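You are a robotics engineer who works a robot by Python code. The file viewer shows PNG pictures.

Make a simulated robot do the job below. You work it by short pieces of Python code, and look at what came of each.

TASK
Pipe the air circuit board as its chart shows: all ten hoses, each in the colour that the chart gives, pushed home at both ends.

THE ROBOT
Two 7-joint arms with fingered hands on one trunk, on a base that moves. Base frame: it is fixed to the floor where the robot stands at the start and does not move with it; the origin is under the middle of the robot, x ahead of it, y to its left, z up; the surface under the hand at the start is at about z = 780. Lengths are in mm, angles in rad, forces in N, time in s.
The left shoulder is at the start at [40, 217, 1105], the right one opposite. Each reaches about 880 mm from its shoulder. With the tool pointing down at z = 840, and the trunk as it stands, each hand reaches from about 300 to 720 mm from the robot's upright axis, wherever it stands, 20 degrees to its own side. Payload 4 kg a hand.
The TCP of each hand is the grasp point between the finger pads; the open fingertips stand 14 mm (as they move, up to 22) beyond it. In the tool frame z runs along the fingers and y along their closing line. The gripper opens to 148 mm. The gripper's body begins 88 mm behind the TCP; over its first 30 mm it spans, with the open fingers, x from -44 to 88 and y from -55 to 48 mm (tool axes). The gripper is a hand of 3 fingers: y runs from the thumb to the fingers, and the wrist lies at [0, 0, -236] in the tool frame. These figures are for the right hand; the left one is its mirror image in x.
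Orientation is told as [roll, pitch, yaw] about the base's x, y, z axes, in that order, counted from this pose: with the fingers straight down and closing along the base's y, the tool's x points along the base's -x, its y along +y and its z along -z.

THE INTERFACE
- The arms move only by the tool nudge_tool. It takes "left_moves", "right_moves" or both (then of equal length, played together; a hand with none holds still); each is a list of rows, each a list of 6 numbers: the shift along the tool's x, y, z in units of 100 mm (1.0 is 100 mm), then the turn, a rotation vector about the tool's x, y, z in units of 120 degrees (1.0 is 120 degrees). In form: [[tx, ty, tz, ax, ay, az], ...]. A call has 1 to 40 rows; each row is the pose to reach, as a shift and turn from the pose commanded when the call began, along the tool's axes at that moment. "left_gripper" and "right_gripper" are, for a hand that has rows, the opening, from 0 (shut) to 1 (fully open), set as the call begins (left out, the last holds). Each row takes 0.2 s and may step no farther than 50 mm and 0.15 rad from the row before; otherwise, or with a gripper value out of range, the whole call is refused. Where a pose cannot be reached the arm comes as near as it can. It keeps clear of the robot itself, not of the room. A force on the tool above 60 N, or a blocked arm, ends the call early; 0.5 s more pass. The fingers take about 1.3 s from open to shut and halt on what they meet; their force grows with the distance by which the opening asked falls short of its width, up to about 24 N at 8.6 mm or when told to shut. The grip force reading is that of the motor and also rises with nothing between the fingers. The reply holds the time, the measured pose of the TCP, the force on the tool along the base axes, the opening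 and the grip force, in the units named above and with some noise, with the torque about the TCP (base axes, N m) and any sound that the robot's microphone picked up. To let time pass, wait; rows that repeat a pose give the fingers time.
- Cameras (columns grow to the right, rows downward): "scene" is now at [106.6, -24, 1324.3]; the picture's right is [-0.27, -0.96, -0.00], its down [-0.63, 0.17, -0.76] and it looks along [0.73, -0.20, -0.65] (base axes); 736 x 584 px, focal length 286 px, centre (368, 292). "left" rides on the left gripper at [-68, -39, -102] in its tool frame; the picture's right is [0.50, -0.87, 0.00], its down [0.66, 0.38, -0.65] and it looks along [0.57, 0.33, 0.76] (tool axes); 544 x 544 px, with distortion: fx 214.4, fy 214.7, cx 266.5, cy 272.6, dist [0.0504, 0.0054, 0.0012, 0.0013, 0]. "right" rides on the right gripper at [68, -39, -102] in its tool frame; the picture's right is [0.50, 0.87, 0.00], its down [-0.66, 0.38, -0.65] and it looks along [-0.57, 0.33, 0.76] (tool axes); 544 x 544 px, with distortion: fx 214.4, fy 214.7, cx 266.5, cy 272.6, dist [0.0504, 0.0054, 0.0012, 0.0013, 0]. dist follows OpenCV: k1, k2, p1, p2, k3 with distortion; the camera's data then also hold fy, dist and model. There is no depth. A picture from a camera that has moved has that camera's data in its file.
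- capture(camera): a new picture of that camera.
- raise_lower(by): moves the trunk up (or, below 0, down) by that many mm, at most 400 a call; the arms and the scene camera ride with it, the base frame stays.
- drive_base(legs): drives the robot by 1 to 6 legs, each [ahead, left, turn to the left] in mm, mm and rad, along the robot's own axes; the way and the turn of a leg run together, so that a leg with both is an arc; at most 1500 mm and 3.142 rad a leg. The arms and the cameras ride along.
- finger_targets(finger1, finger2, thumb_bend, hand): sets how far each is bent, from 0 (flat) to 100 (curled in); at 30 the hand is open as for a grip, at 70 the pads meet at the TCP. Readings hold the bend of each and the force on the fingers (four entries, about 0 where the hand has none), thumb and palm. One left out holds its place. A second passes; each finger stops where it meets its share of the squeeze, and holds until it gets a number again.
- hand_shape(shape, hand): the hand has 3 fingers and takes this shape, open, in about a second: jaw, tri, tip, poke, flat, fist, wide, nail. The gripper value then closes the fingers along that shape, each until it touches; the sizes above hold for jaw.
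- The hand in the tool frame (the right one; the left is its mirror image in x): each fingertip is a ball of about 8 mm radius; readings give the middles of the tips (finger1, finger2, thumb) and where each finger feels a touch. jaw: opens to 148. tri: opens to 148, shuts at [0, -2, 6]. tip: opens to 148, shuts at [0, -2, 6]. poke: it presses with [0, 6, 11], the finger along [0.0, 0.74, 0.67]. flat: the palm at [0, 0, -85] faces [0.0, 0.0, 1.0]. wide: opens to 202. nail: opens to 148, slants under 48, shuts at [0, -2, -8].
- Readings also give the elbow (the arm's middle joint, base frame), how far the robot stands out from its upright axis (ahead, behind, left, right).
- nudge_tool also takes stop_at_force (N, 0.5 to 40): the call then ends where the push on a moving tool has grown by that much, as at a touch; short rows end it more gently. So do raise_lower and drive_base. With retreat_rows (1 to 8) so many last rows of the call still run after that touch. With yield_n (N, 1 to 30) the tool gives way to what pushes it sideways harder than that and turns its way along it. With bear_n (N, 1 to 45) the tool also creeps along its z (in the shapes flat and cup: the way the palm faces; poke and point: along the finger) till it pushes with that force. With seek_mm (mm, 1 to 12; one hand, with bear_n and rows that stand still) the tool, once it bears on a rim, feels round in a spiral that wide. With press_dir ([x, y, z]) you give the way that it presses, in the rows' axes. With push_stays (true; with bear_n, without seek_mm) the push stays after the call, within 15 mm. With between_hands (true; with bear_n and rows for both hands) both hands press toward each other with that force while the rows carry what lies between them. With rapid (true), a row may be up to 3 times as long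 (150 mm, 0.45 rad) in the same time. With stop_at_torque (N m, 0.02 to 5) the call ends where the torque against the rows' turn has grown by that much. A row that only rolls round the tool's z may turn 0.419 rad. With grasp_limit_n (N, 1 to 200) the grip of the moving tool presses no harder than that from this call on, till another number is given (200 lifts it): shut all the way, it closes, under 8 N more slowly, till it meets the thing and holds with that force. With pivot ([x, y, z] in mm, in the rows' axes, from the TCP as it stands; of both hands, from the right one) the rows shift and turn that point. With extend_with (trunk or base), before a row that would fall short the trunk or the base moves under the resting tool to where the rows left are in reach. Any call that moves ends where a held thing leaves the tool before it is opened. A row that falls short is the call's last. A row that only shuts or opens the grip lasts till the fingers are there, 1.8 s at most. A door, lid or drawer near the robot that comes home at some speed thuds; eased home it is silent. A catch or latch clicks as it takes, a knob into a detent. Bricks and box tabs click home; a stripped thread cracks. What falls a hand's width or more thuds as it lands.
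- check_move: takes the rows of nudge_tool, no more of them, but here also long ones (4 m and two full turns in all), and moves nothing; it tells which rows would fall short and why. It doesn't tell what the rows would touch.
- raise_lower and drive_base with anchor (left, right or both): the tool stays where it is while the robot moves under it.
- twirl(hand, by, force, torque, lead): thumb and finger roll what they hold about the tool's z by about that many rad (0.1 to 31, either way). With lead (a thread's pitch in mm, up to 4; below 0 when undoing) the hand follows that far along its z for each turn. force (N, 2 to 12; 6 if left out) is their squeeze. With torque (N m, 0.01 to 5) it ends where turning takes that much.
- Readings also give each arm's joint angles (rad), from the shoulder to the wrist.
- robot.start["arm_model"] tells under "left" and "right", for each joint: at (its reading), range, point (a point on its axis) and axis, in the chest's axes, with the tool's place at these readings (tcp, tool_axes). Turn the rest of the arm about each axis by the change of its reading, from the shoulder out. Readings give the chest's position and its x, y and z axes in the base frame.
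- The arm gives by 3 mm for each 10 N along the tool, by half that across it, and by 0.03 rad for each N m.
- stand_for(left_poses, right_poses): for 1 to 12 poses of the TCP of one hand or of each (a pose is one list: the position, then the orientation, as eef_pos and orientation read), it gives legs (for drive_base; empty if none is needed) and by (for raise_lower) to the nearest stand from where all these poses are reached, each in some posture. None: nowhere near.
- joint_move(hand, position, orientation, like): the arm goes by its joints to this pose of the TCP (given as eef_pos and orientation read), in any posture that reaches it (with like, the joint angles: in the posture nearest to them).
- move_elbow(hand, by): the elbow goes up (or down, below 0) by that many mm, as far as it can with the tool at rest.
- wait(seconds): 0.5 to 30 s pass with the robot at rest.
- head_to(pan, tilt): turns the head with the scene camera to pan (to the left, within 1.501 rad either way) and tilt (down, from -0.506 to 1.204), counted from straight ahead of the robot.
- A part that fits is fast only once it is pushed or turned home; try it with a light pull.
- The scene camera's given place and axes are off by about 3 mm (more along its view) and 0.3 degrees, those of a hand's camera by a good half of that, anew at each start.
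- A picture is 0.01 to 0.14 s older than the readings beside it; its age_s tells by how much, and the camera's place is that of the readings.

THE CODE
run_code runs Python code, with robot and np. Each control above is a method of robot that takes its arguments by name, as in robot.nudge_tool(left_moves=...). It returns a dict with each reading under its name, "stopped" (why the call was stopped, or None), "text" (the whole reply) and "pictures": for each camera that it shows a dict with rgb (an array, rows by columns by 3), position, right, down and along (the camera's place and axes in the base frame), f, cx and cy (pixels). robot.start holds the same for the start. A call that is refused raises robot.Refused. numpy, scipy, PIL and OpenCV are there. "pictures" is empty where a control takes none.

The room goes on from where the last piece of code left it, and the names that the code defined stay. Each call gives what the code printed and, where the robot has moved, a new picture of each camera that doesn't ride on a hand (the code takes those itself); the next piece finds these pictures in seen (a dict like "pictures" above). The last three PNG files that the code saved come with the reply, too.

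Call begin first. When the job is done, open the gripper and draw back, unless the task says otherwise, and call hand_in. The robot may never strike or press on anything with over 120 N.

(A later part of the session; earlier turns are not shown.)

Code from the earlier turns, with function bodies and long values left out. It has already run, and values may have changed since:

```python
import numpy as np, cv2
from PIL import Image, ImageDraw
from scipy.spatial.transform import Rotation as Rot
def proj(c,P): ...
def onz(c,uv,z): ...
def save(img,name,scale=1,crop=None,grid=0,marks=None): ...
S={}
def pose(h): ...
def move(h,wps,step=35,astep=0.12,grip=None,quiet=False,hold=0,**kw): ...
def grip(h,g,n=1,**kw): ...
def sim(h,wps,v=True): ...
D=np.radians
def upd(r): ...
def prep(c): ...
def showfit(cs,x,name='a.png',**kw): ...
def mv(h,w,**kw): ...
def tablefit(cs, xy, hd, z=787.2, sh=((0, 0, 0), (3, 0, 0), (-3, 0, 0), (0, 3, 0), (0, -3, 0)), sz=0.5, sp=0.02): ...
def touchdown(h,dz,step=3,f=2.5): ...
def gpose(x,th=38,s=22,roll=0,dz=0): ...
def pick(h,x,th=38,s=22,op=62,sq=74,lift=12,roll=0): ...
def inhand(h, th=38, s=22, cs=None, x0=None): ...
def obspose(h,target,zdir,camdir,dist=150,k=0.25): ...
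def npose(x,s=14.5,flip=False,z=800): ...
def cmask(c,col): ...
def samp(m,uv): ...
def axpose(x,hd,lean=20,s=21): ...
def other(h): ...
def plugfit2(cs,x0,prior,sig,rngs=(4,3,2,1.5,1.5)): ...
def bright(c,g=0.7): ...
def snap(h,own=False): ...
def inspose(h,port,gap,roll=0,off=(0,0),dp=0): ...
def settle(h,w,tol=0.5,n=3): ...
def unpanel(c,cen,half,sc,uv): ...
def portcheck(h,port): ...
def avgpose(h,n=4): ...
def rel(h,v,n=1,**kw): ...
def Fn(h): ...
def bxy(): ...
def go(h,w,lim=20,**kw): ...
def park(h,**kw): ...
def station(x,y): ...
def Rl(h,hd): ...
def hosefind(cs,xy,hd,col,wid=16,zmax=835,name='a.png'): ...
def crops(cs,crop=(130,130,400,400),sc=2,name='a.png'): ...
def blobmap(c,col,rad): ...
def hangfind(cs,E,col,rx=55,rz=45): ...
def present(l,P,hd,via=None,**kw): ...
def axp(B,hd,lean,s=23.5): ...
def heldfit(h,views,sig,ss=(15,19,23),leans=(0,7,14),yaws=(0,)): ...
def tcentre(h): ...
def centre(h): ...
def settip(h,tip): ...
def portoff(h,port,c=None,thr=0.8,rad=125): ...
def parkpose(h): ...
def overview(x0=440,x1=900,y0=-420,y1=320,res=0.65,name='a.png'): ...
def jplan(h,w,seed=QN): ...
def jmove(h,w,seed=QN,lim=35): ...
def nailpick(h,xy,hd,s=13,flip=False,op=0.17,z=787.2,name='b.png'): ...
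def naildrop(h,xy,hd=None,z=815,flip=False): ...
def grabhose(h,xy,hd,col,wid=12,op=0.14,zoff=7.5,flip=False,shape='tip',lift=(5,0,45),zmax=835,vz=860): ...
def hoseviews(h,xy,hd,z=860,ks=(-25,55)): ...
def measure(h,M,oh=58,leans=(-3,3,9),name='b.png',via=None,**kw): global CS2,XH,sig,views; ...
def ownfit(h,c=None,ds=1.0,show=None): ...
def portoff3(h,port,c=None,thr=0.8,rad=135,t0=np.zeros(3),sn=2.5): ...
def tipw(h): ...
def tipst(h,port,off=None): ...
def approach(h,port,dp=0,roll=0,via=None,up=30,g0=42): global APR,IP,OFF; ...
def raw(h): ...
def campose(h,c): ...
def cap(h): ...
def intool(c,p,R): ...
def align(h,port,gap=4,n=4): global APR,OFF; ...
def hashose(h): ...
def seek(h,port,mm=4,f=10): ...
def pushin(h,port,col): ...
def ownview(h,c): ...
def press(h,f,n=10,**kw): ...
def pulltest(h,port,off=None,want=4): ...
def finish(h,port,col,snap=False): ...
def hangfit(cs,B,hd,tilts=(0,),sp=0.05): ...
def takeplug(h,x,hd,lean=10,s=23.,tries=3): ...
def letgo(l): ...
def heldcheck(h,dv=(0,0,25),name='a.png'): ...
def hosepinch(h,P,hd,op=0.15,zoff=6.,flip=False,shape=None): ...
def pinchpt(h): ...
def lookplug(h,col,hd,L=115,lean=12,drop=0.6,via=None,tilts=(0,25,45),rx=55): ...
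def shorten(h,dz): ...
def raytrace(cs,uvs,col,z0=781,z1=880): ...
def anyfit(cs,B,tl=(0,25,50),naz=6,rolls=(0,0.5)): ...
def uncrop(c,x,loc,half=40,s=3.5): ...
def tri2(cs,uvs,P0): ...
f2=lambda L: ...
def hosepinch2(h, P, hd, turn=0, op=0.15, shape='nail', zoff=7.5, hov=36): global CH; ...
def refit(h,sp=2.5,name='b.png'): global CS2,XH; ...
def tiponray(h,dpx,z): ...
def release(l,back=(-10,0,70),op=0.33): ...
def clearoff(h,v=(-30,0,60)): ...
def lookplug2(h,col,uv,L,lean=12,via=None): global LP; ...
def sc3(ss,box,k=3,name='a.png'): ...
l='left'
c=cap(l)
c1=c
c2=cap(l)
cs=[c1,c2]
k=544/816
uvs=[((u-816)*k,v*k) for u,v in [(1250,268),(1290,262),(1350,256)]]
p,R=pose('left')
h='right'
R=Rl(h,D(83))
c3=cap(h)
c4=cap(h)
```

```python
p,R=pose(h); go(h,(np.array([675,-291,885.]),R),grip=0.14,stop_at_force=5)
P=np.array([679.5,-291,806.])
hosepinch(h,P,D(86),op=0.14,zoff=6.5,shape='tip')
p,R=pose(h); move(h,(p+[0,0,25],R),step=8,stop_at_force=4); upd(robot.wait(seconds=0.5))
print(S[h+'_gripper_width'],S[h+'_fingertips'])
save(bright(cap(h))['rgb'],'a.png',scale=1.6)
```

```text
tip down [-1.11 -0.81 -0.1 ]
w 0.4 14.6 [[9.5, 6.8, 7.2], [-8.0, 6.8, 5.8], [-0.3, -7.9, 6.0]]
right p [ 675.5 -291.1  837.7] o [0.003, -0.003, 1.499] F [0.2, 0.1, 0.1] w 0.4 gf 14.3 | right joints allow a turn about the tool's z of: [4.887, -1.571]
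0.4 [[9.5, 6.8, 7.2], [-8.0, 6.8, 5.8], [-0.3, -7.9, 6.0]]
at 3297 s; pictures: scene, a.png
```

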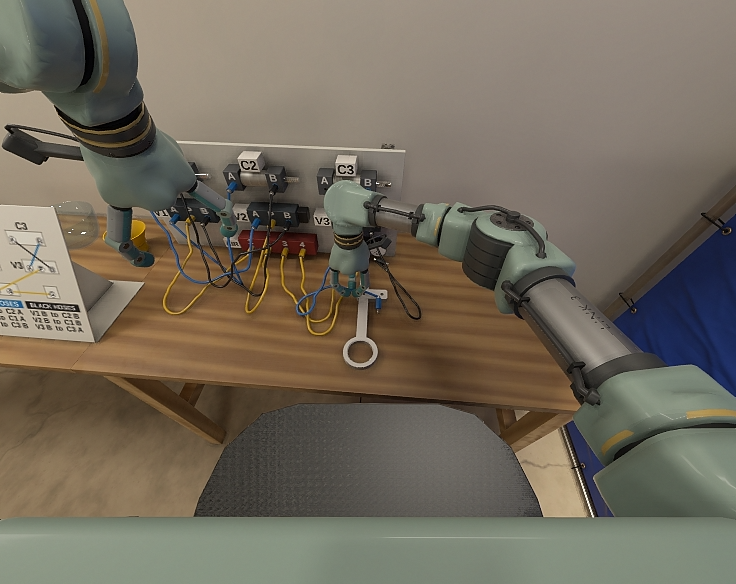

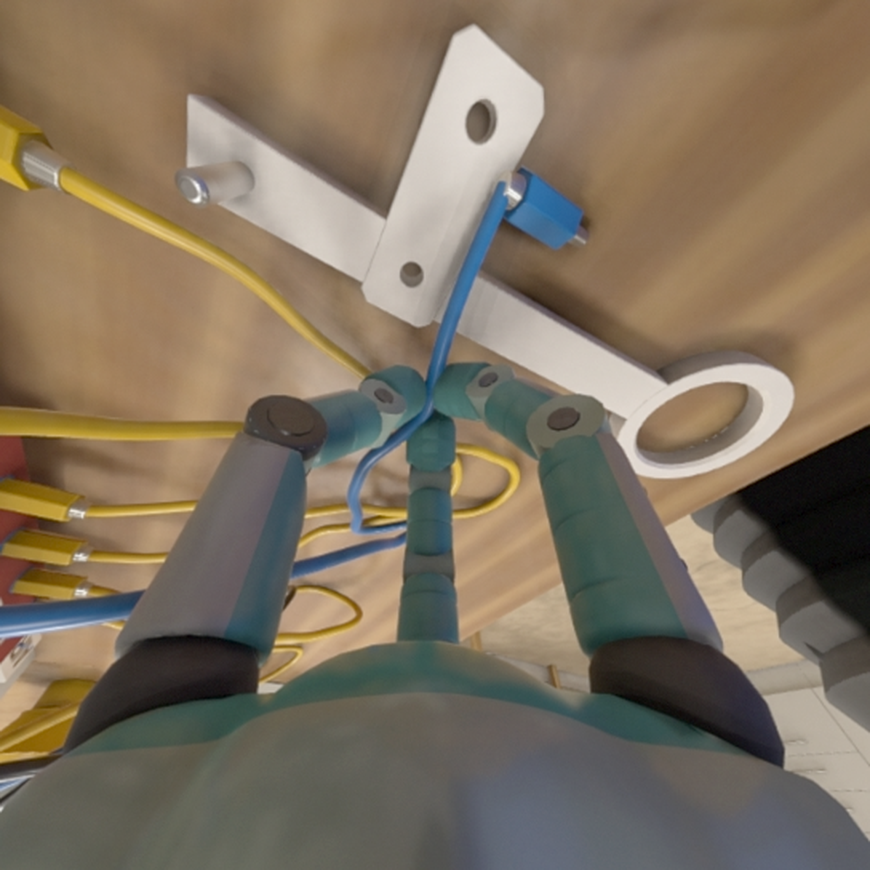

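```python
p,R=pose(h)
r=move(h,[(np.array([668,-291,880.]),R),(np.array([620,-310,930.]),R)],step=10,stop_at_force=3,quiet=True); print(r['stopped'])
upd(robot.wait(seconds=0.5)); s1=cap('scene')
r=move(h,[(np.array([600,-400,940.]),R)],step=10,stop_at_force=3,quiet=True); print(r['stopped'])
upd(robot.wait(seconds=0.7)); s2=cap('scene'); print(S[h+'_fingertips'],S[h+'_ft_force'])
sc3([s1,s2],(260,190,460,380),k=4)
```

```text
right p [ 619.7 -310.   929.1] o [0.001, 0.005, 1.502] F [0.1, 1.0, -1.7] w 0.0 gf 14.9 | right joints allow a turn about the tool's z of: [4.887, -2.269] | stopped in row 13 (right hand): the force on the tool changed by as much as was asked; the commanded pose now lies on the row's line, as far along as the tool got
stopped in row 13 (right hand): the force on the tool changed by as much as was asked; the commanded pose now lies on the row's line, as far along as the tool got
None
[[8.3, 7.2, 6.0], [-7.4, 8.1, 6.2], [0.4, -7.4, 5.6]] [0.7, -0.2, -0.6]
at 3309 s; pictures: scene, a.png
```

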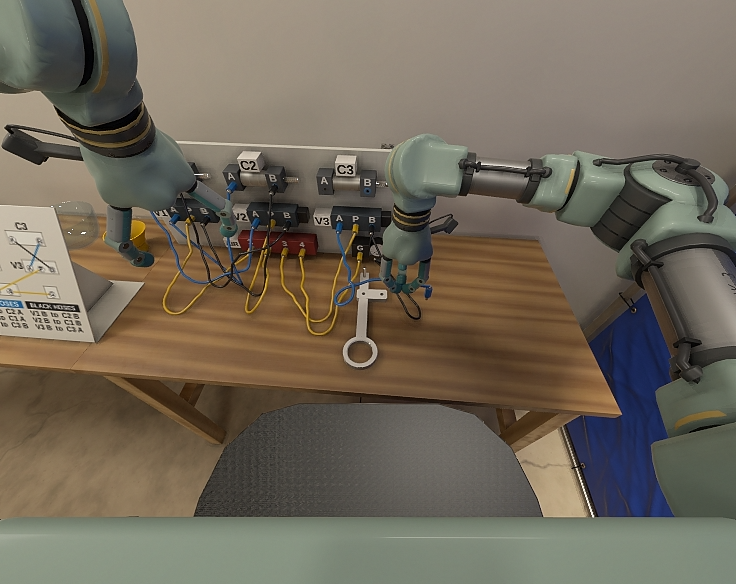

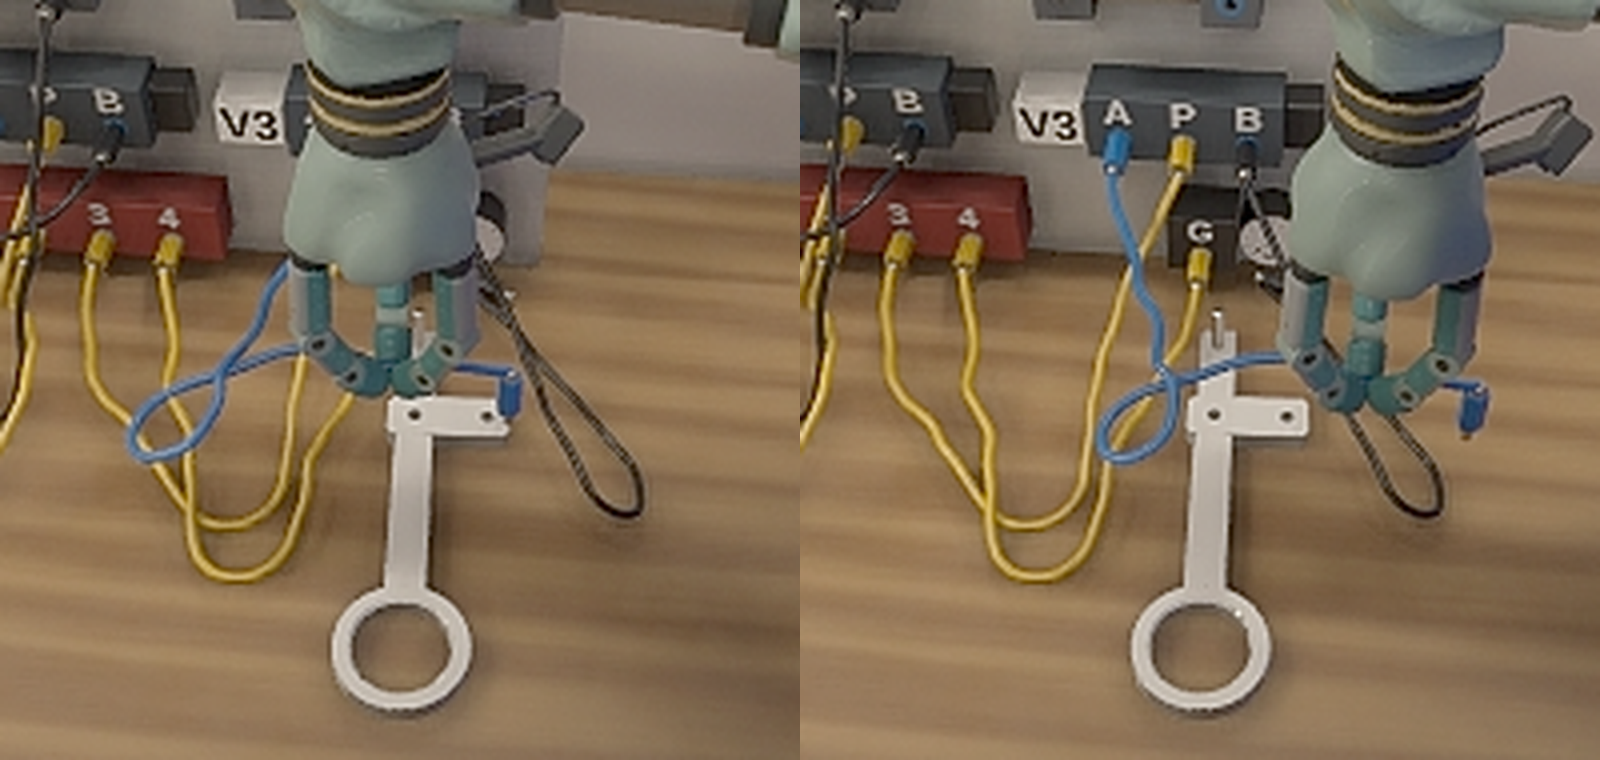

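```python
R=Rl(h,D(70))
r=move(h,[(np.array([575,-450,935.]),R)],step=10,astep=0.06,stop_at_force=4,quiet=True); print(r['stopped'])
upd(robot.wait(seconds=0.7)); s2=cap('scene'); print(S[h+'_fingertips'],S[h+'_ft_force'])
c=cap(h)
save(bright(s2)['rgb'],'a.png',scale=4,crop=(280,190,500,380),grid=20); save(bright(c)['rgb'],'b.png',scale=1.6)
```

```text
None
[[8.3, 7.2, 6.0], [-7.4, 8.1, 6.2], [-0.4, -7.3, 5.5]] [-0.2, 0.5, -0.4]
at 3313 s; pictures: scene, a.png, b.png
```

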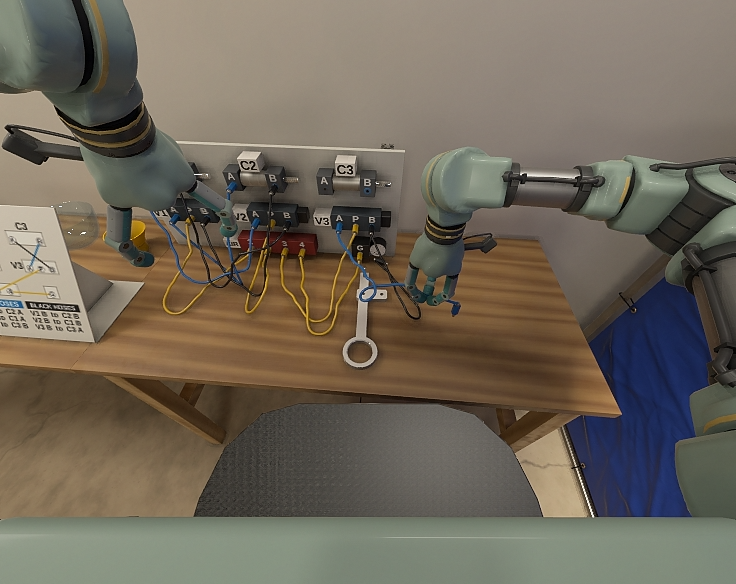

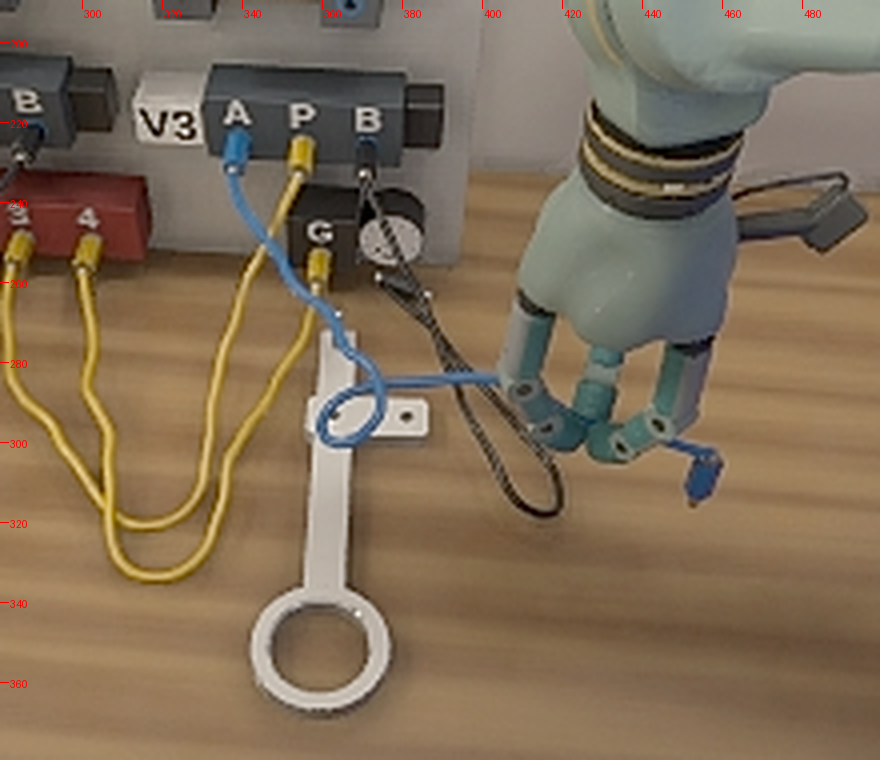

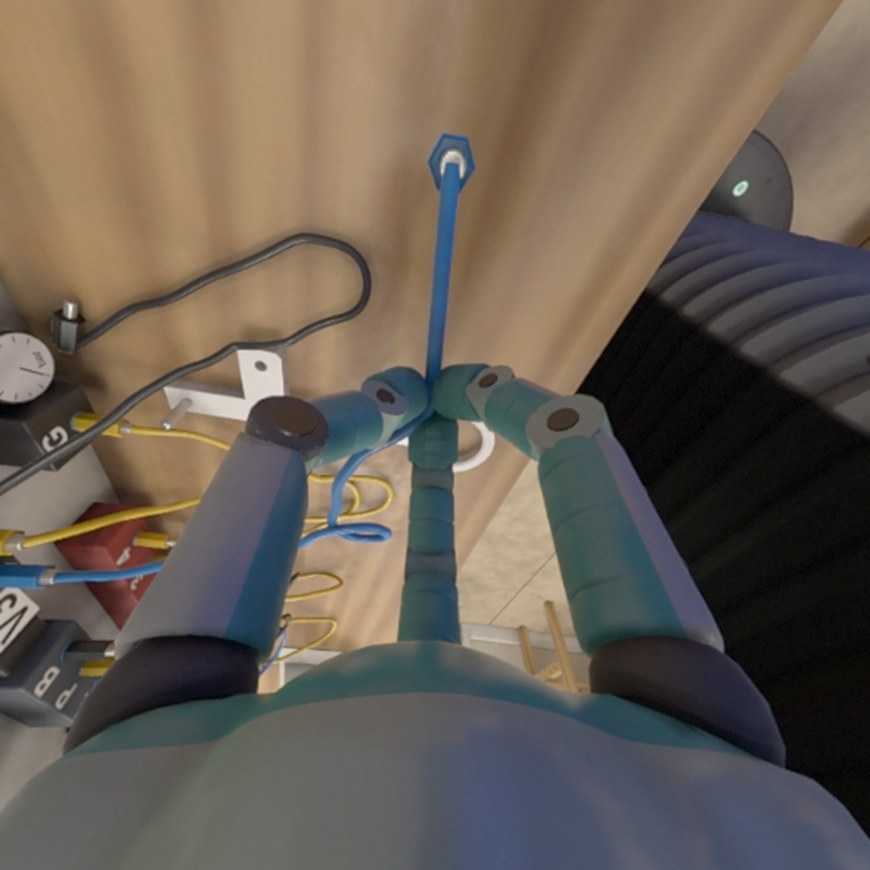

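```python
def leanR(R,az,ang):
    # lean the hand's body toward azimuth az by ang
    ax=np.array([-np.sin(az),np.cos(az),0]); return Rot.from_rotvec(ax*ang).as_matrix()@R
RR=leanR(Rl('right',D(70)),D(-110),D(14)); print(RR[:,2])
r=move('right',[(np.array([572,-458,935.]),RR)],step=10,astep=0.06,stop_at_force=4,quiet=True); print(r['stopped'])
l='left'; RL=leanR(Rl(l,D(-45)),D(75),D(12)); print(RL[:,2])
w=[(np.array([600,-230,1060.]),RL),(np.array([625,-335,985.]),RL)]
sim(l,w); sim(l,w+[(np.array([630,-372,920.]),RL)])
go(l,w,grip=0.45); upd(robot.wait(seconds=0.6)); c5=cap(l); s5=cap('scene'); c6=cap('right')
save(bright(s5)['rgb'],'a.png',scale=4,crop=(280,190,500,380),grid=20); save(bright(c5)['rgb'],'b.png',scale=1.6,grid=40)
```

```text
[ 0.08  0.23 -0.97]
None
[-0.05 -0.2  -0.98]
sim q [ 1.6   0.28 -1.44  1.47  2.31 -1.88 -0.56] err [0.01 0.  ] {'board': 149, 'chart': 307, 'table': 268, 'tarp': 824, 'wall': 312, 'arm': 101}
sim q [ 1.48  0.18 -1.45  1.38  2.15 -1.8  -0.6 ] err [0.01 0.  ] {'board': 129, 'chart': 307, 'table': 203, 'tarp': 788, 'wall': 304, 'arm': 64}
at 3319 s; pictures: scene, a.png, b.png
```

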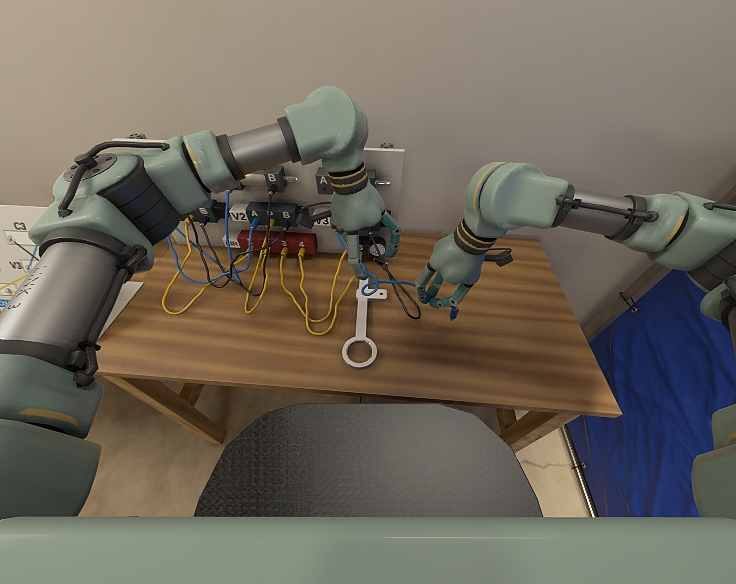

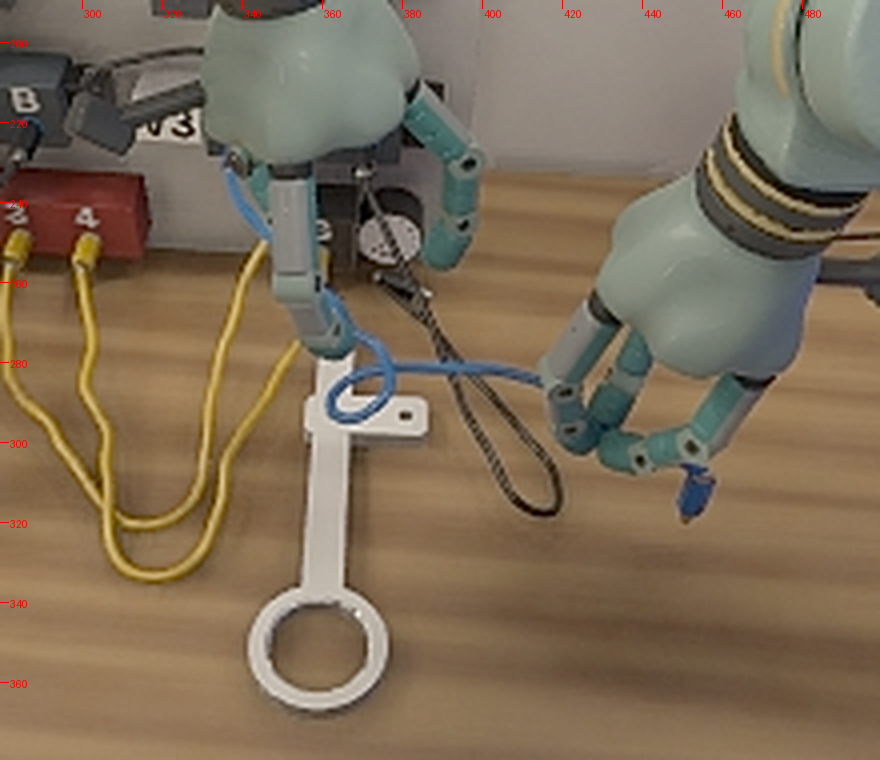

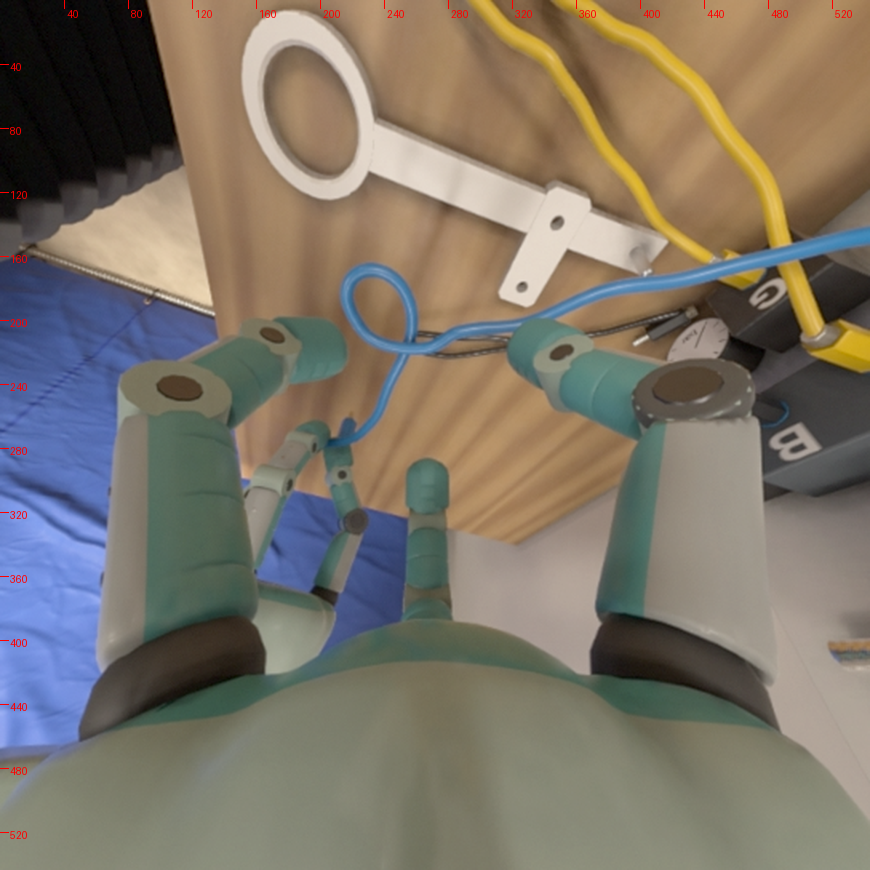

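```python
def polytri(ca,uvs,cb,poly,z0=860,z1=980):
    poly=np.array(poly,float); t=np.linspace(0,len(poly)-1,400); pl=np.c_[np.interp(t,np.arange(len(poly)),poly[:,0]),np.interp(t,np.arange(len(poly)),poly[:,1])]
    out=[]
    for uv in uvs:
        Ps=np.array([onz(ca,uv,z) for z in np.arange(z0,z1,0.5)]); q=proj(cb,Ps); d=np.linalg.norm(q[:,None]-pl[None],axis=2).min(1); i=d.argmin(); out.append(Ps[i]); print(uv,Ps[i],round(d[i],1),q[i])
    return np.array(out)
FS=polytri(s5,[(370,282),(376,281.5),(382,281.3),(388,281.2),(395,281.3),(405,282.5),(414,284.5)],c5,[(257,195),(255,212),(250,225),(243,240),(238,255),(232,266),(220,273)])
print(pinchpt('right'))
PS=polytri(s5,[(377,286),(375,278),(368,272),(362,264)],c5,[(235,213),(250,217),(265,217),(285,207),(320,203),(355,190),(390,178)])
```

```text
(370, 282) [ 613.22 -339.86  926.  ] 0.1 [256.32 200.56]
(376, 281.5) [ 614.2  -352.41  926.5 ] 0.1 [254.21 214.26]
(382, 281.3) [ 612.48 -364.8   929.  ] 0.1 [248.94 227.04]
(388, 281.2) [ 610.47 -377.05  931.5 ] 0.1 [243.82 238.55]
(395, 281.3) [ 609.29 -391.39  932.5 ] 0.2 [239.92 249.72]
(405, 282.5) [ 606.42 -411.85  932.  ] 0.1 [234.22 262.08]
(414, 284.5) [ 595.01 -428.37  938.5 ] 1.0 [220.23 273.93]
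[ 575.27 -458.22  926.98]
(377, 286) [ 598.89 -354.08  929.5 ] 0.2 [234.83 213.06]
(375, 278) [ 649.85 -351.54  899.5 ] 0.1 [296.35 205.67]
(368, 272) [ 624.24 -335.64  944.5 ] 0.1 [269.16 214.85]
(362, 264) [ 729.43 -321.    866.5 ] 1.7 [390.44 179.65]
at 3319 s; pictures: none, as the robot has not moved
```

```python
P=np.array([610.3,-380,931.5]); RL=leanR(Rl(l,D(-37)),D(83),D(12))
u=np.array([np.cos(D(173)),np.sin(D(173)),0]); pL=P-3*u-RL@np.array([0,-1,6.5])
sim(l,[(pL-RL[:,2]*40,RL),(pL,RL)])
grip(l,0.17,n=4)
go(l,(pL-RL[:,2]*40,RL),grip=0.17)
r=move(l,(pL-RL[:,2]*16,RL),step=8,stop_at_force=4,quiet=True); print(r['stopped'])
upd(robot.wait(seconds=0.6)); c7=cap(l); s7=cap('scene'); print(S[l+'_fingertips'])
save(bright(s7)['rgb'],'a.png',scale=6,crop=(330,230,480,340),grid=20,marks=[proj(s7,P)]); save(bright(c7)['rgb'],'b.png',scale=3,crop=(130,130,400,400),grid=20,marks=[proj(c7,P)])
```

```text
sim q [ 1.54  0.2  -1.49  1.5   2.15 -1.74 -0.39] err [0.42 0.  ] {'board': 157, 'chart': 350, 'table': 221, 'tarp': 779, 'wall': 327, 'arm': 49}
None
[[-17.4, 10.4, 5.3], [17.9, 10.2, 4.5], [0.4, -22.3, 4.8]]
at 3325 s; pictures: scene, a.png, b.png
```

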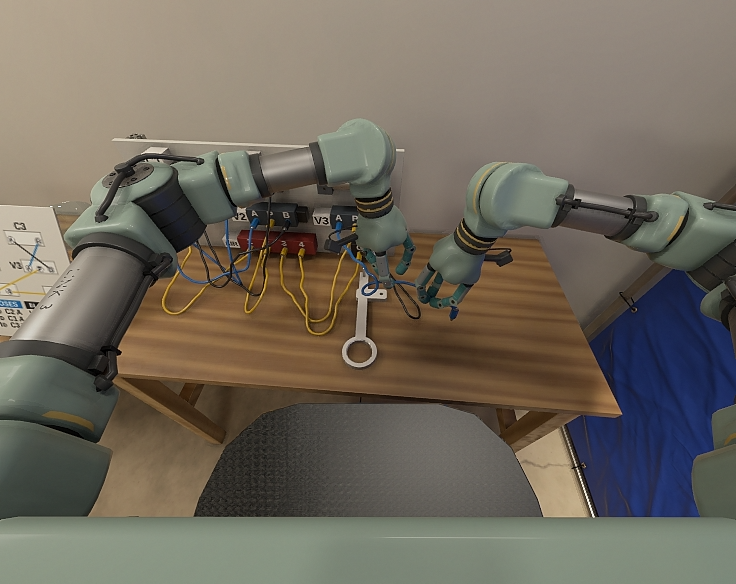

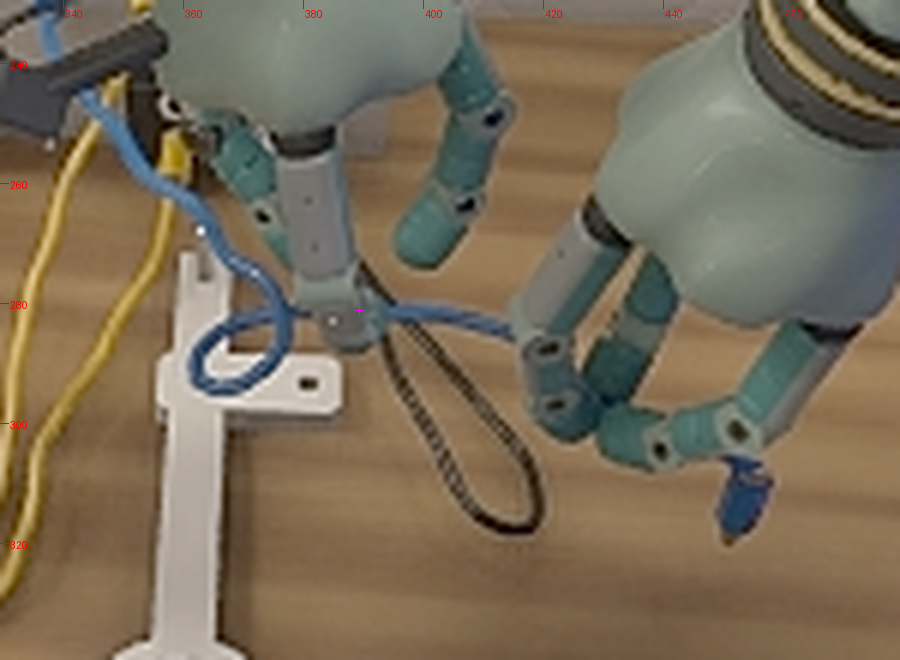

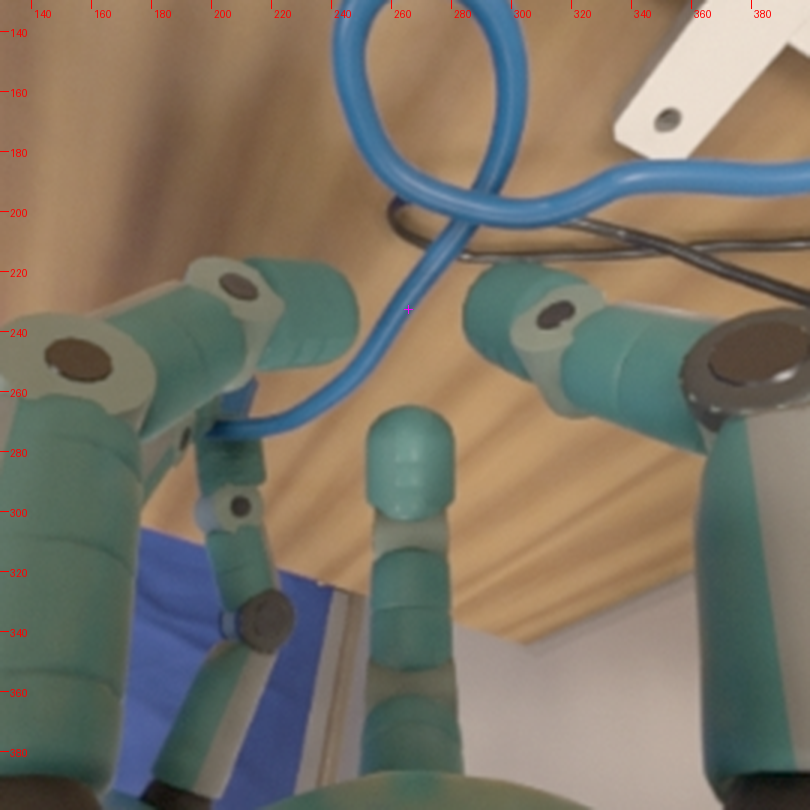

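```python
grip(l,0.12,n=3)
r=move(l,(pL+[0,-2,0],RL),step=5,stop_at_force=4,quiet=True); print(r['stopped']); upd(robot.wait(seconds=0.5))
c7=cap(l)
grip(l,0,n=8,grasp_limit_n=15); grip(l,0,n=3,grasp_limit_n=15)
print(S[l+'_gripper_width'],S[l+'_gripper_force'],S[l+'_fingertips'],S[l+'_ft_force'])
c8=cap(l); s7=cap('scene')
save(bright(s7)['rgb'],'a.png',scale=6,crop=(330,230,480,340)); 
Image.fromarray(np.hstack([bright(c)['rgb'][150:360,160:370] for c in (c7,c8)])).resize((1260,630),Image.LANCZOS).save('b.png')
```

```text
None
0.1 15.3 [[-11.2, 6.7, 6.8], [5.4, 2.5, 5.8], [0.0, -4.7, 6.7]] [-0.3, 0.9, -0.1]
at 3330 s; pictures: scene, a.png, b.png
```

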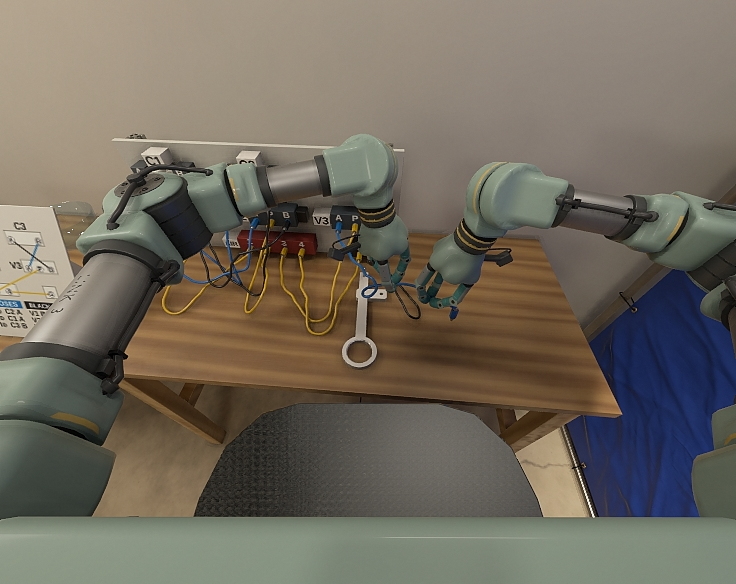

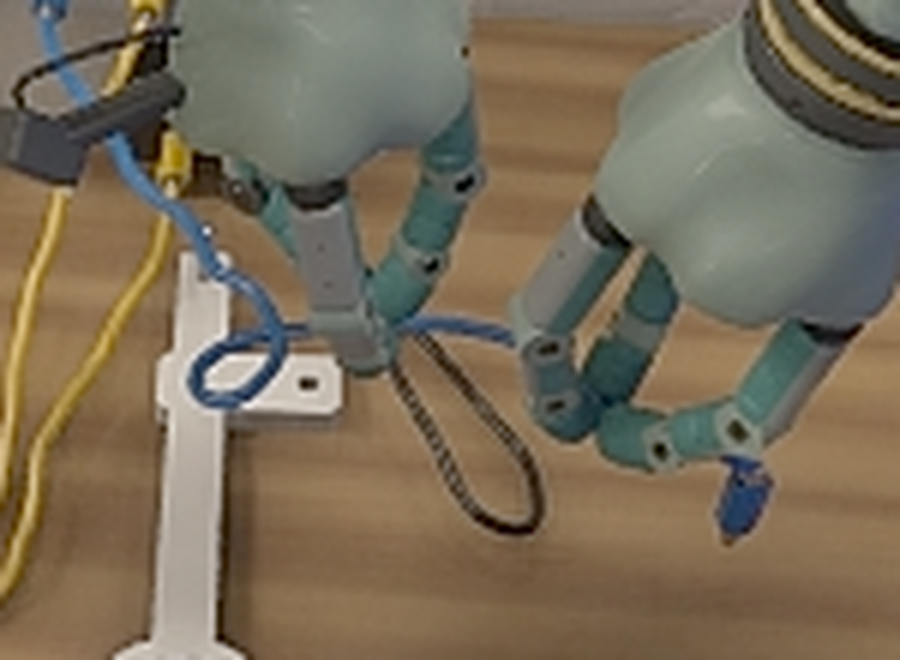

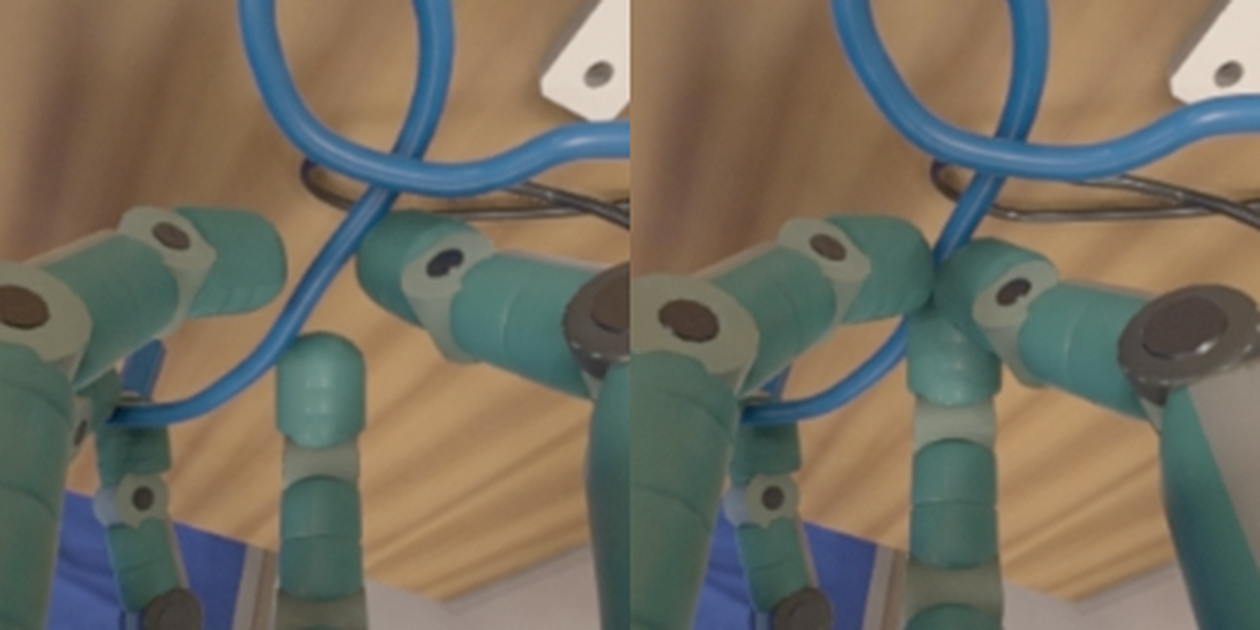

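```python
def both(dl,dr,n=6):
    rows={}
    for hh_,d in (('left',dl),('right',dr)):
        p,R=pose(hh_); v=R.T@np.array(d,float)/100
        rows[hh_+'_moves']=[list(v*(i+1)/n)+[0,0,0] for i in range(n)]
    r=robot.nudge_tool(**rows); upd(r); return r
r=both((15,35,55),(15,42,35),n=8); print(r['stopped'],S['left_fingertips'],S['right_fingertips'])
upd(robot.wait(seconds=0.5)); s1=cap('scene')
p,R=pose('right'); move('right',(p+[3,8,-30],R),step=8,quiet=True); print(S['left_fingertips'])
grip('right',0.2,n=4); upd(robot.wait(seconds=0.5)); s2=cap('scene'); print(S['left_fingertips'])
sc3([s1,s2],(290,200,490,350),k=4)
```

```text
None [[-11.2, 6.7, 6.8], [5.4, 2.5, 5.8], [0.0, -4.7, 6.7]] [[8.3, 7.2, 6.0], [-7.4, 8.1, 6.2], [0.1, -6.0, 5.4]]
[[-10.5, 7.5, 6.4], [5.4, 2.5, 5.8], [0.0, -4.7, 6.7]]
[[-10.5, 7.5, 6.4], [5.4, 2.5, 5.8], [0.0, -4.7, 6.7]]
at 3338 s; pictures: scene, a.png
```

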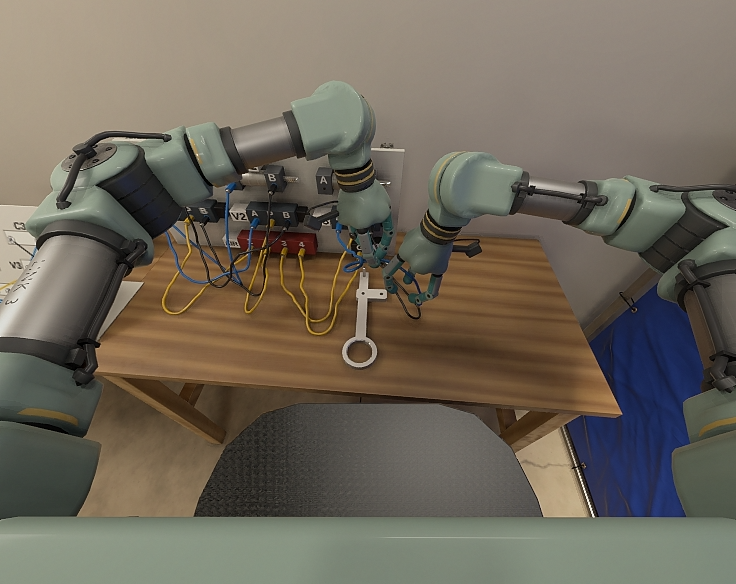

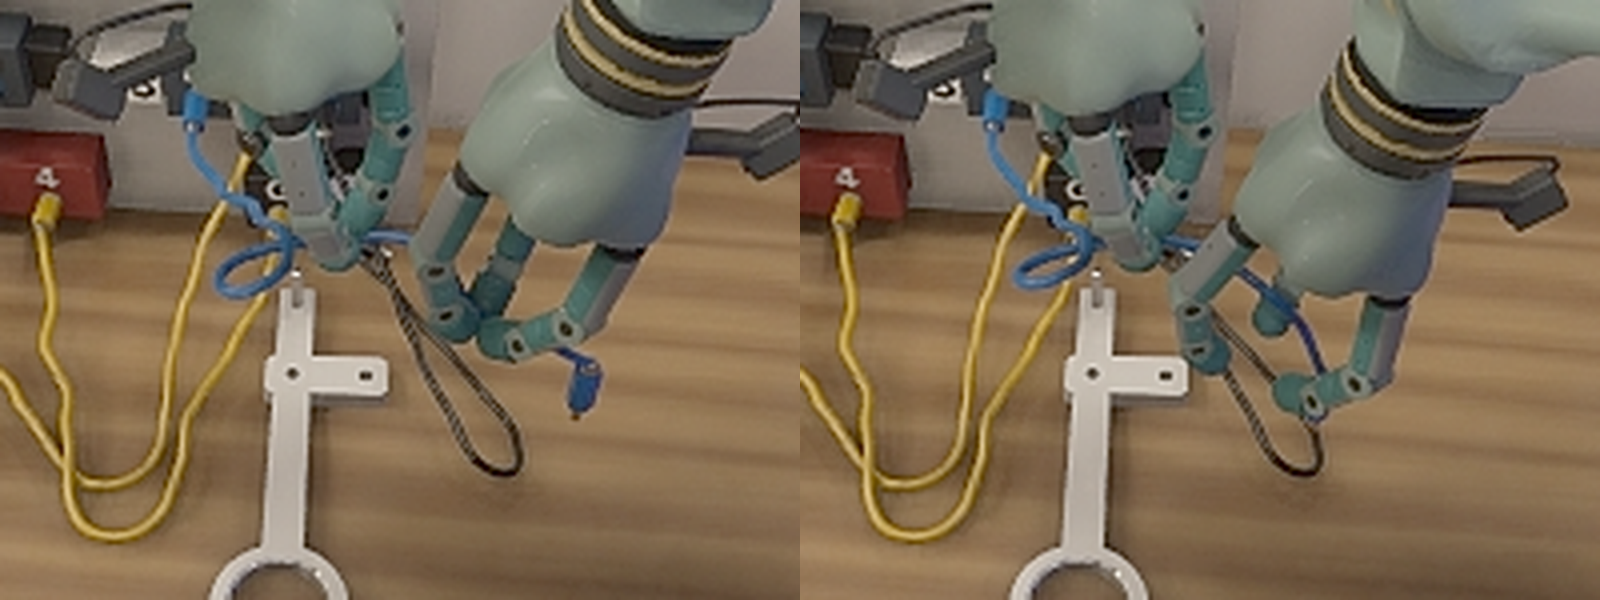

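```python
p,R=pose('right'); 
r=move('right',(p+[0,-10,0],R),step=10,quiet=True)
release('right',(-5,-50,75),op=0.36)
p,R=pose('right'); go('right',(p+[-10,-50,10],R))
upd(robot.wait(seconds=1)); s2=cap('scene'); print(S['left_fingertips'],pinchpt('left'))
save(bright(s2)['rgb'],'a.png',scale=4,crop=(300,190,500,360),grid=20)
```

```text
[[-10.5, 7.5, 6.4], [5.4, 2.5, 5.8], [-0.2, -5.1, 4.9]] [ 628.94 -347.59  985.77]
at 3349 s; pictures: scene, a.png
```

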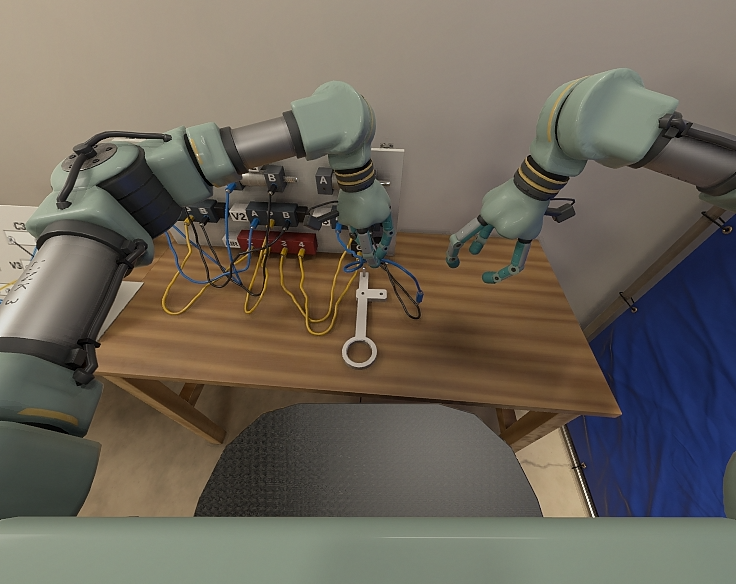

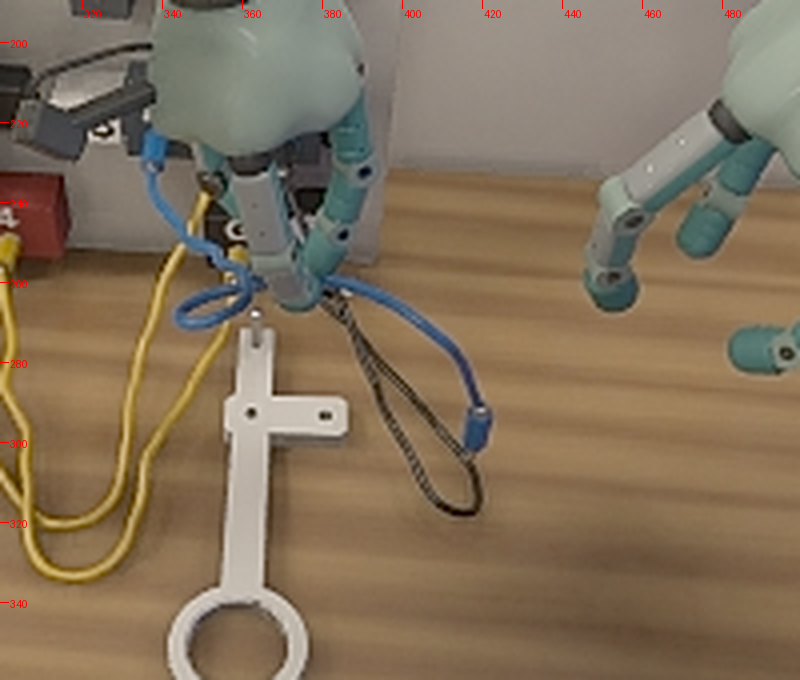

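```python
h='right'
x,hd=lookplug2(h,'b',(419,297),160,lean=12); print(x,np.degrees(hd))
```

```text
guess [ 608.87 -448.15  882.17] -101
blob [ 630.08 -450.97  851.17] 0.45
hang [ 627.94 -451.48  846.55] [ 0.04  0.01 -1.  ] tilt 2 0.69
rel [   1.13 -103.38 -134.6 ] hd -89
[ 627.94 -451.48  846.55    0.17   -1.53    1.55] -89.37320282146547
at 3356 s; pictures: scene, a.png
```

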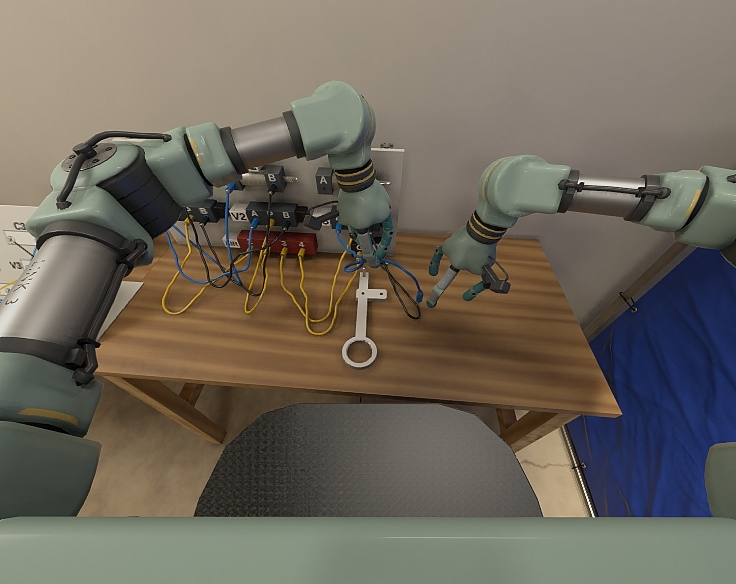

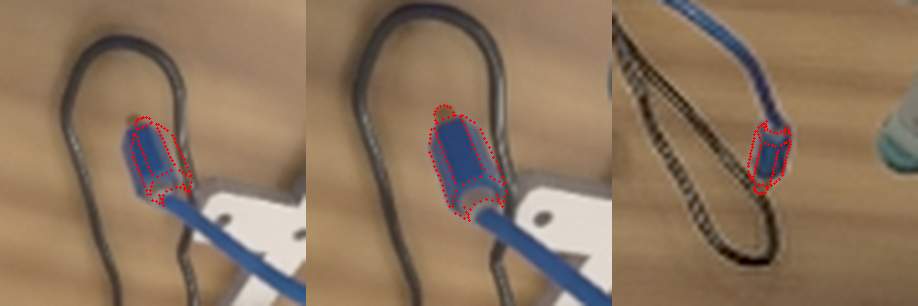

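```python
p,R=pose('left'); move('left',(p+[0,0,40],R),step=6,quiet=True); upd(robot.wait(seconds=3))
sc=cap('scene'); B0=x[:3]+[0,0,47]; uv=proj(sc,B0); print(uv,S['left_fingertips'])
x,hd=lookplug2(h,'b',tuple(uv),205,lean=12); print(x,np.degrees(hd))
```

```text
[420.26 287.13] [[-10.5, 7.5, 6.4], [5.4, 2.5, 5.8], [-0.2, -5.1, 4.9]]
guess [ 624.81 -450.6   897.07] -92
blob [ 626.53 -449.35  890.07] 0.69
hang [ 623.54 -454.1   887.92] [-0.  0. -1.] tilt 0 0.7
rel [  -1.11 -101.45 -135.8 ] hd -91
[ 623.54 -454.1   887.92   -1.39   -1.57    0.36] -90.6260493464949
at 3368 s; pictures: scene, a.png
```

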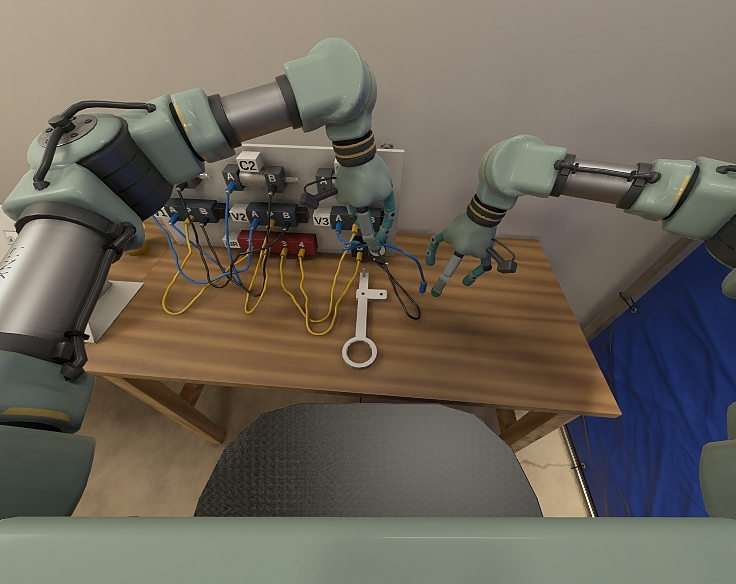

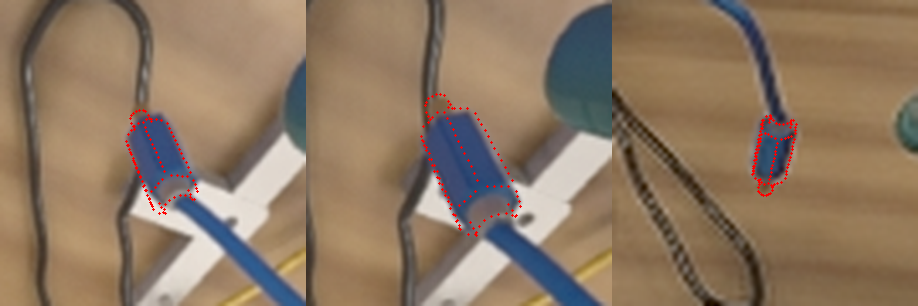

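```python
upd(robot.wait(seconds=2))
takeplug(h,x,hd,lean=12,s=20)
print(S[h+'_gripper_width'],S[h+'_fingertips'])
c=cap(h); save(bright(c)['rgb'],'a.png',scale=3,crop=(150,150,390,390))
```

```text
refit [ 0.02 -1.14  4.85] 0.65
recentre [-0.78  1.61  0.26] 0.71
w 11.0 [19.8, 20.4] centre [-0.48  2.63  4.93] 7.1
11.0 [[10.8, 6.9, 4.2], [-11.5, 7.1, 4.5], [0.1, -8.7, 4.8]]
at 3379 s; pictures: scene, a.png
```

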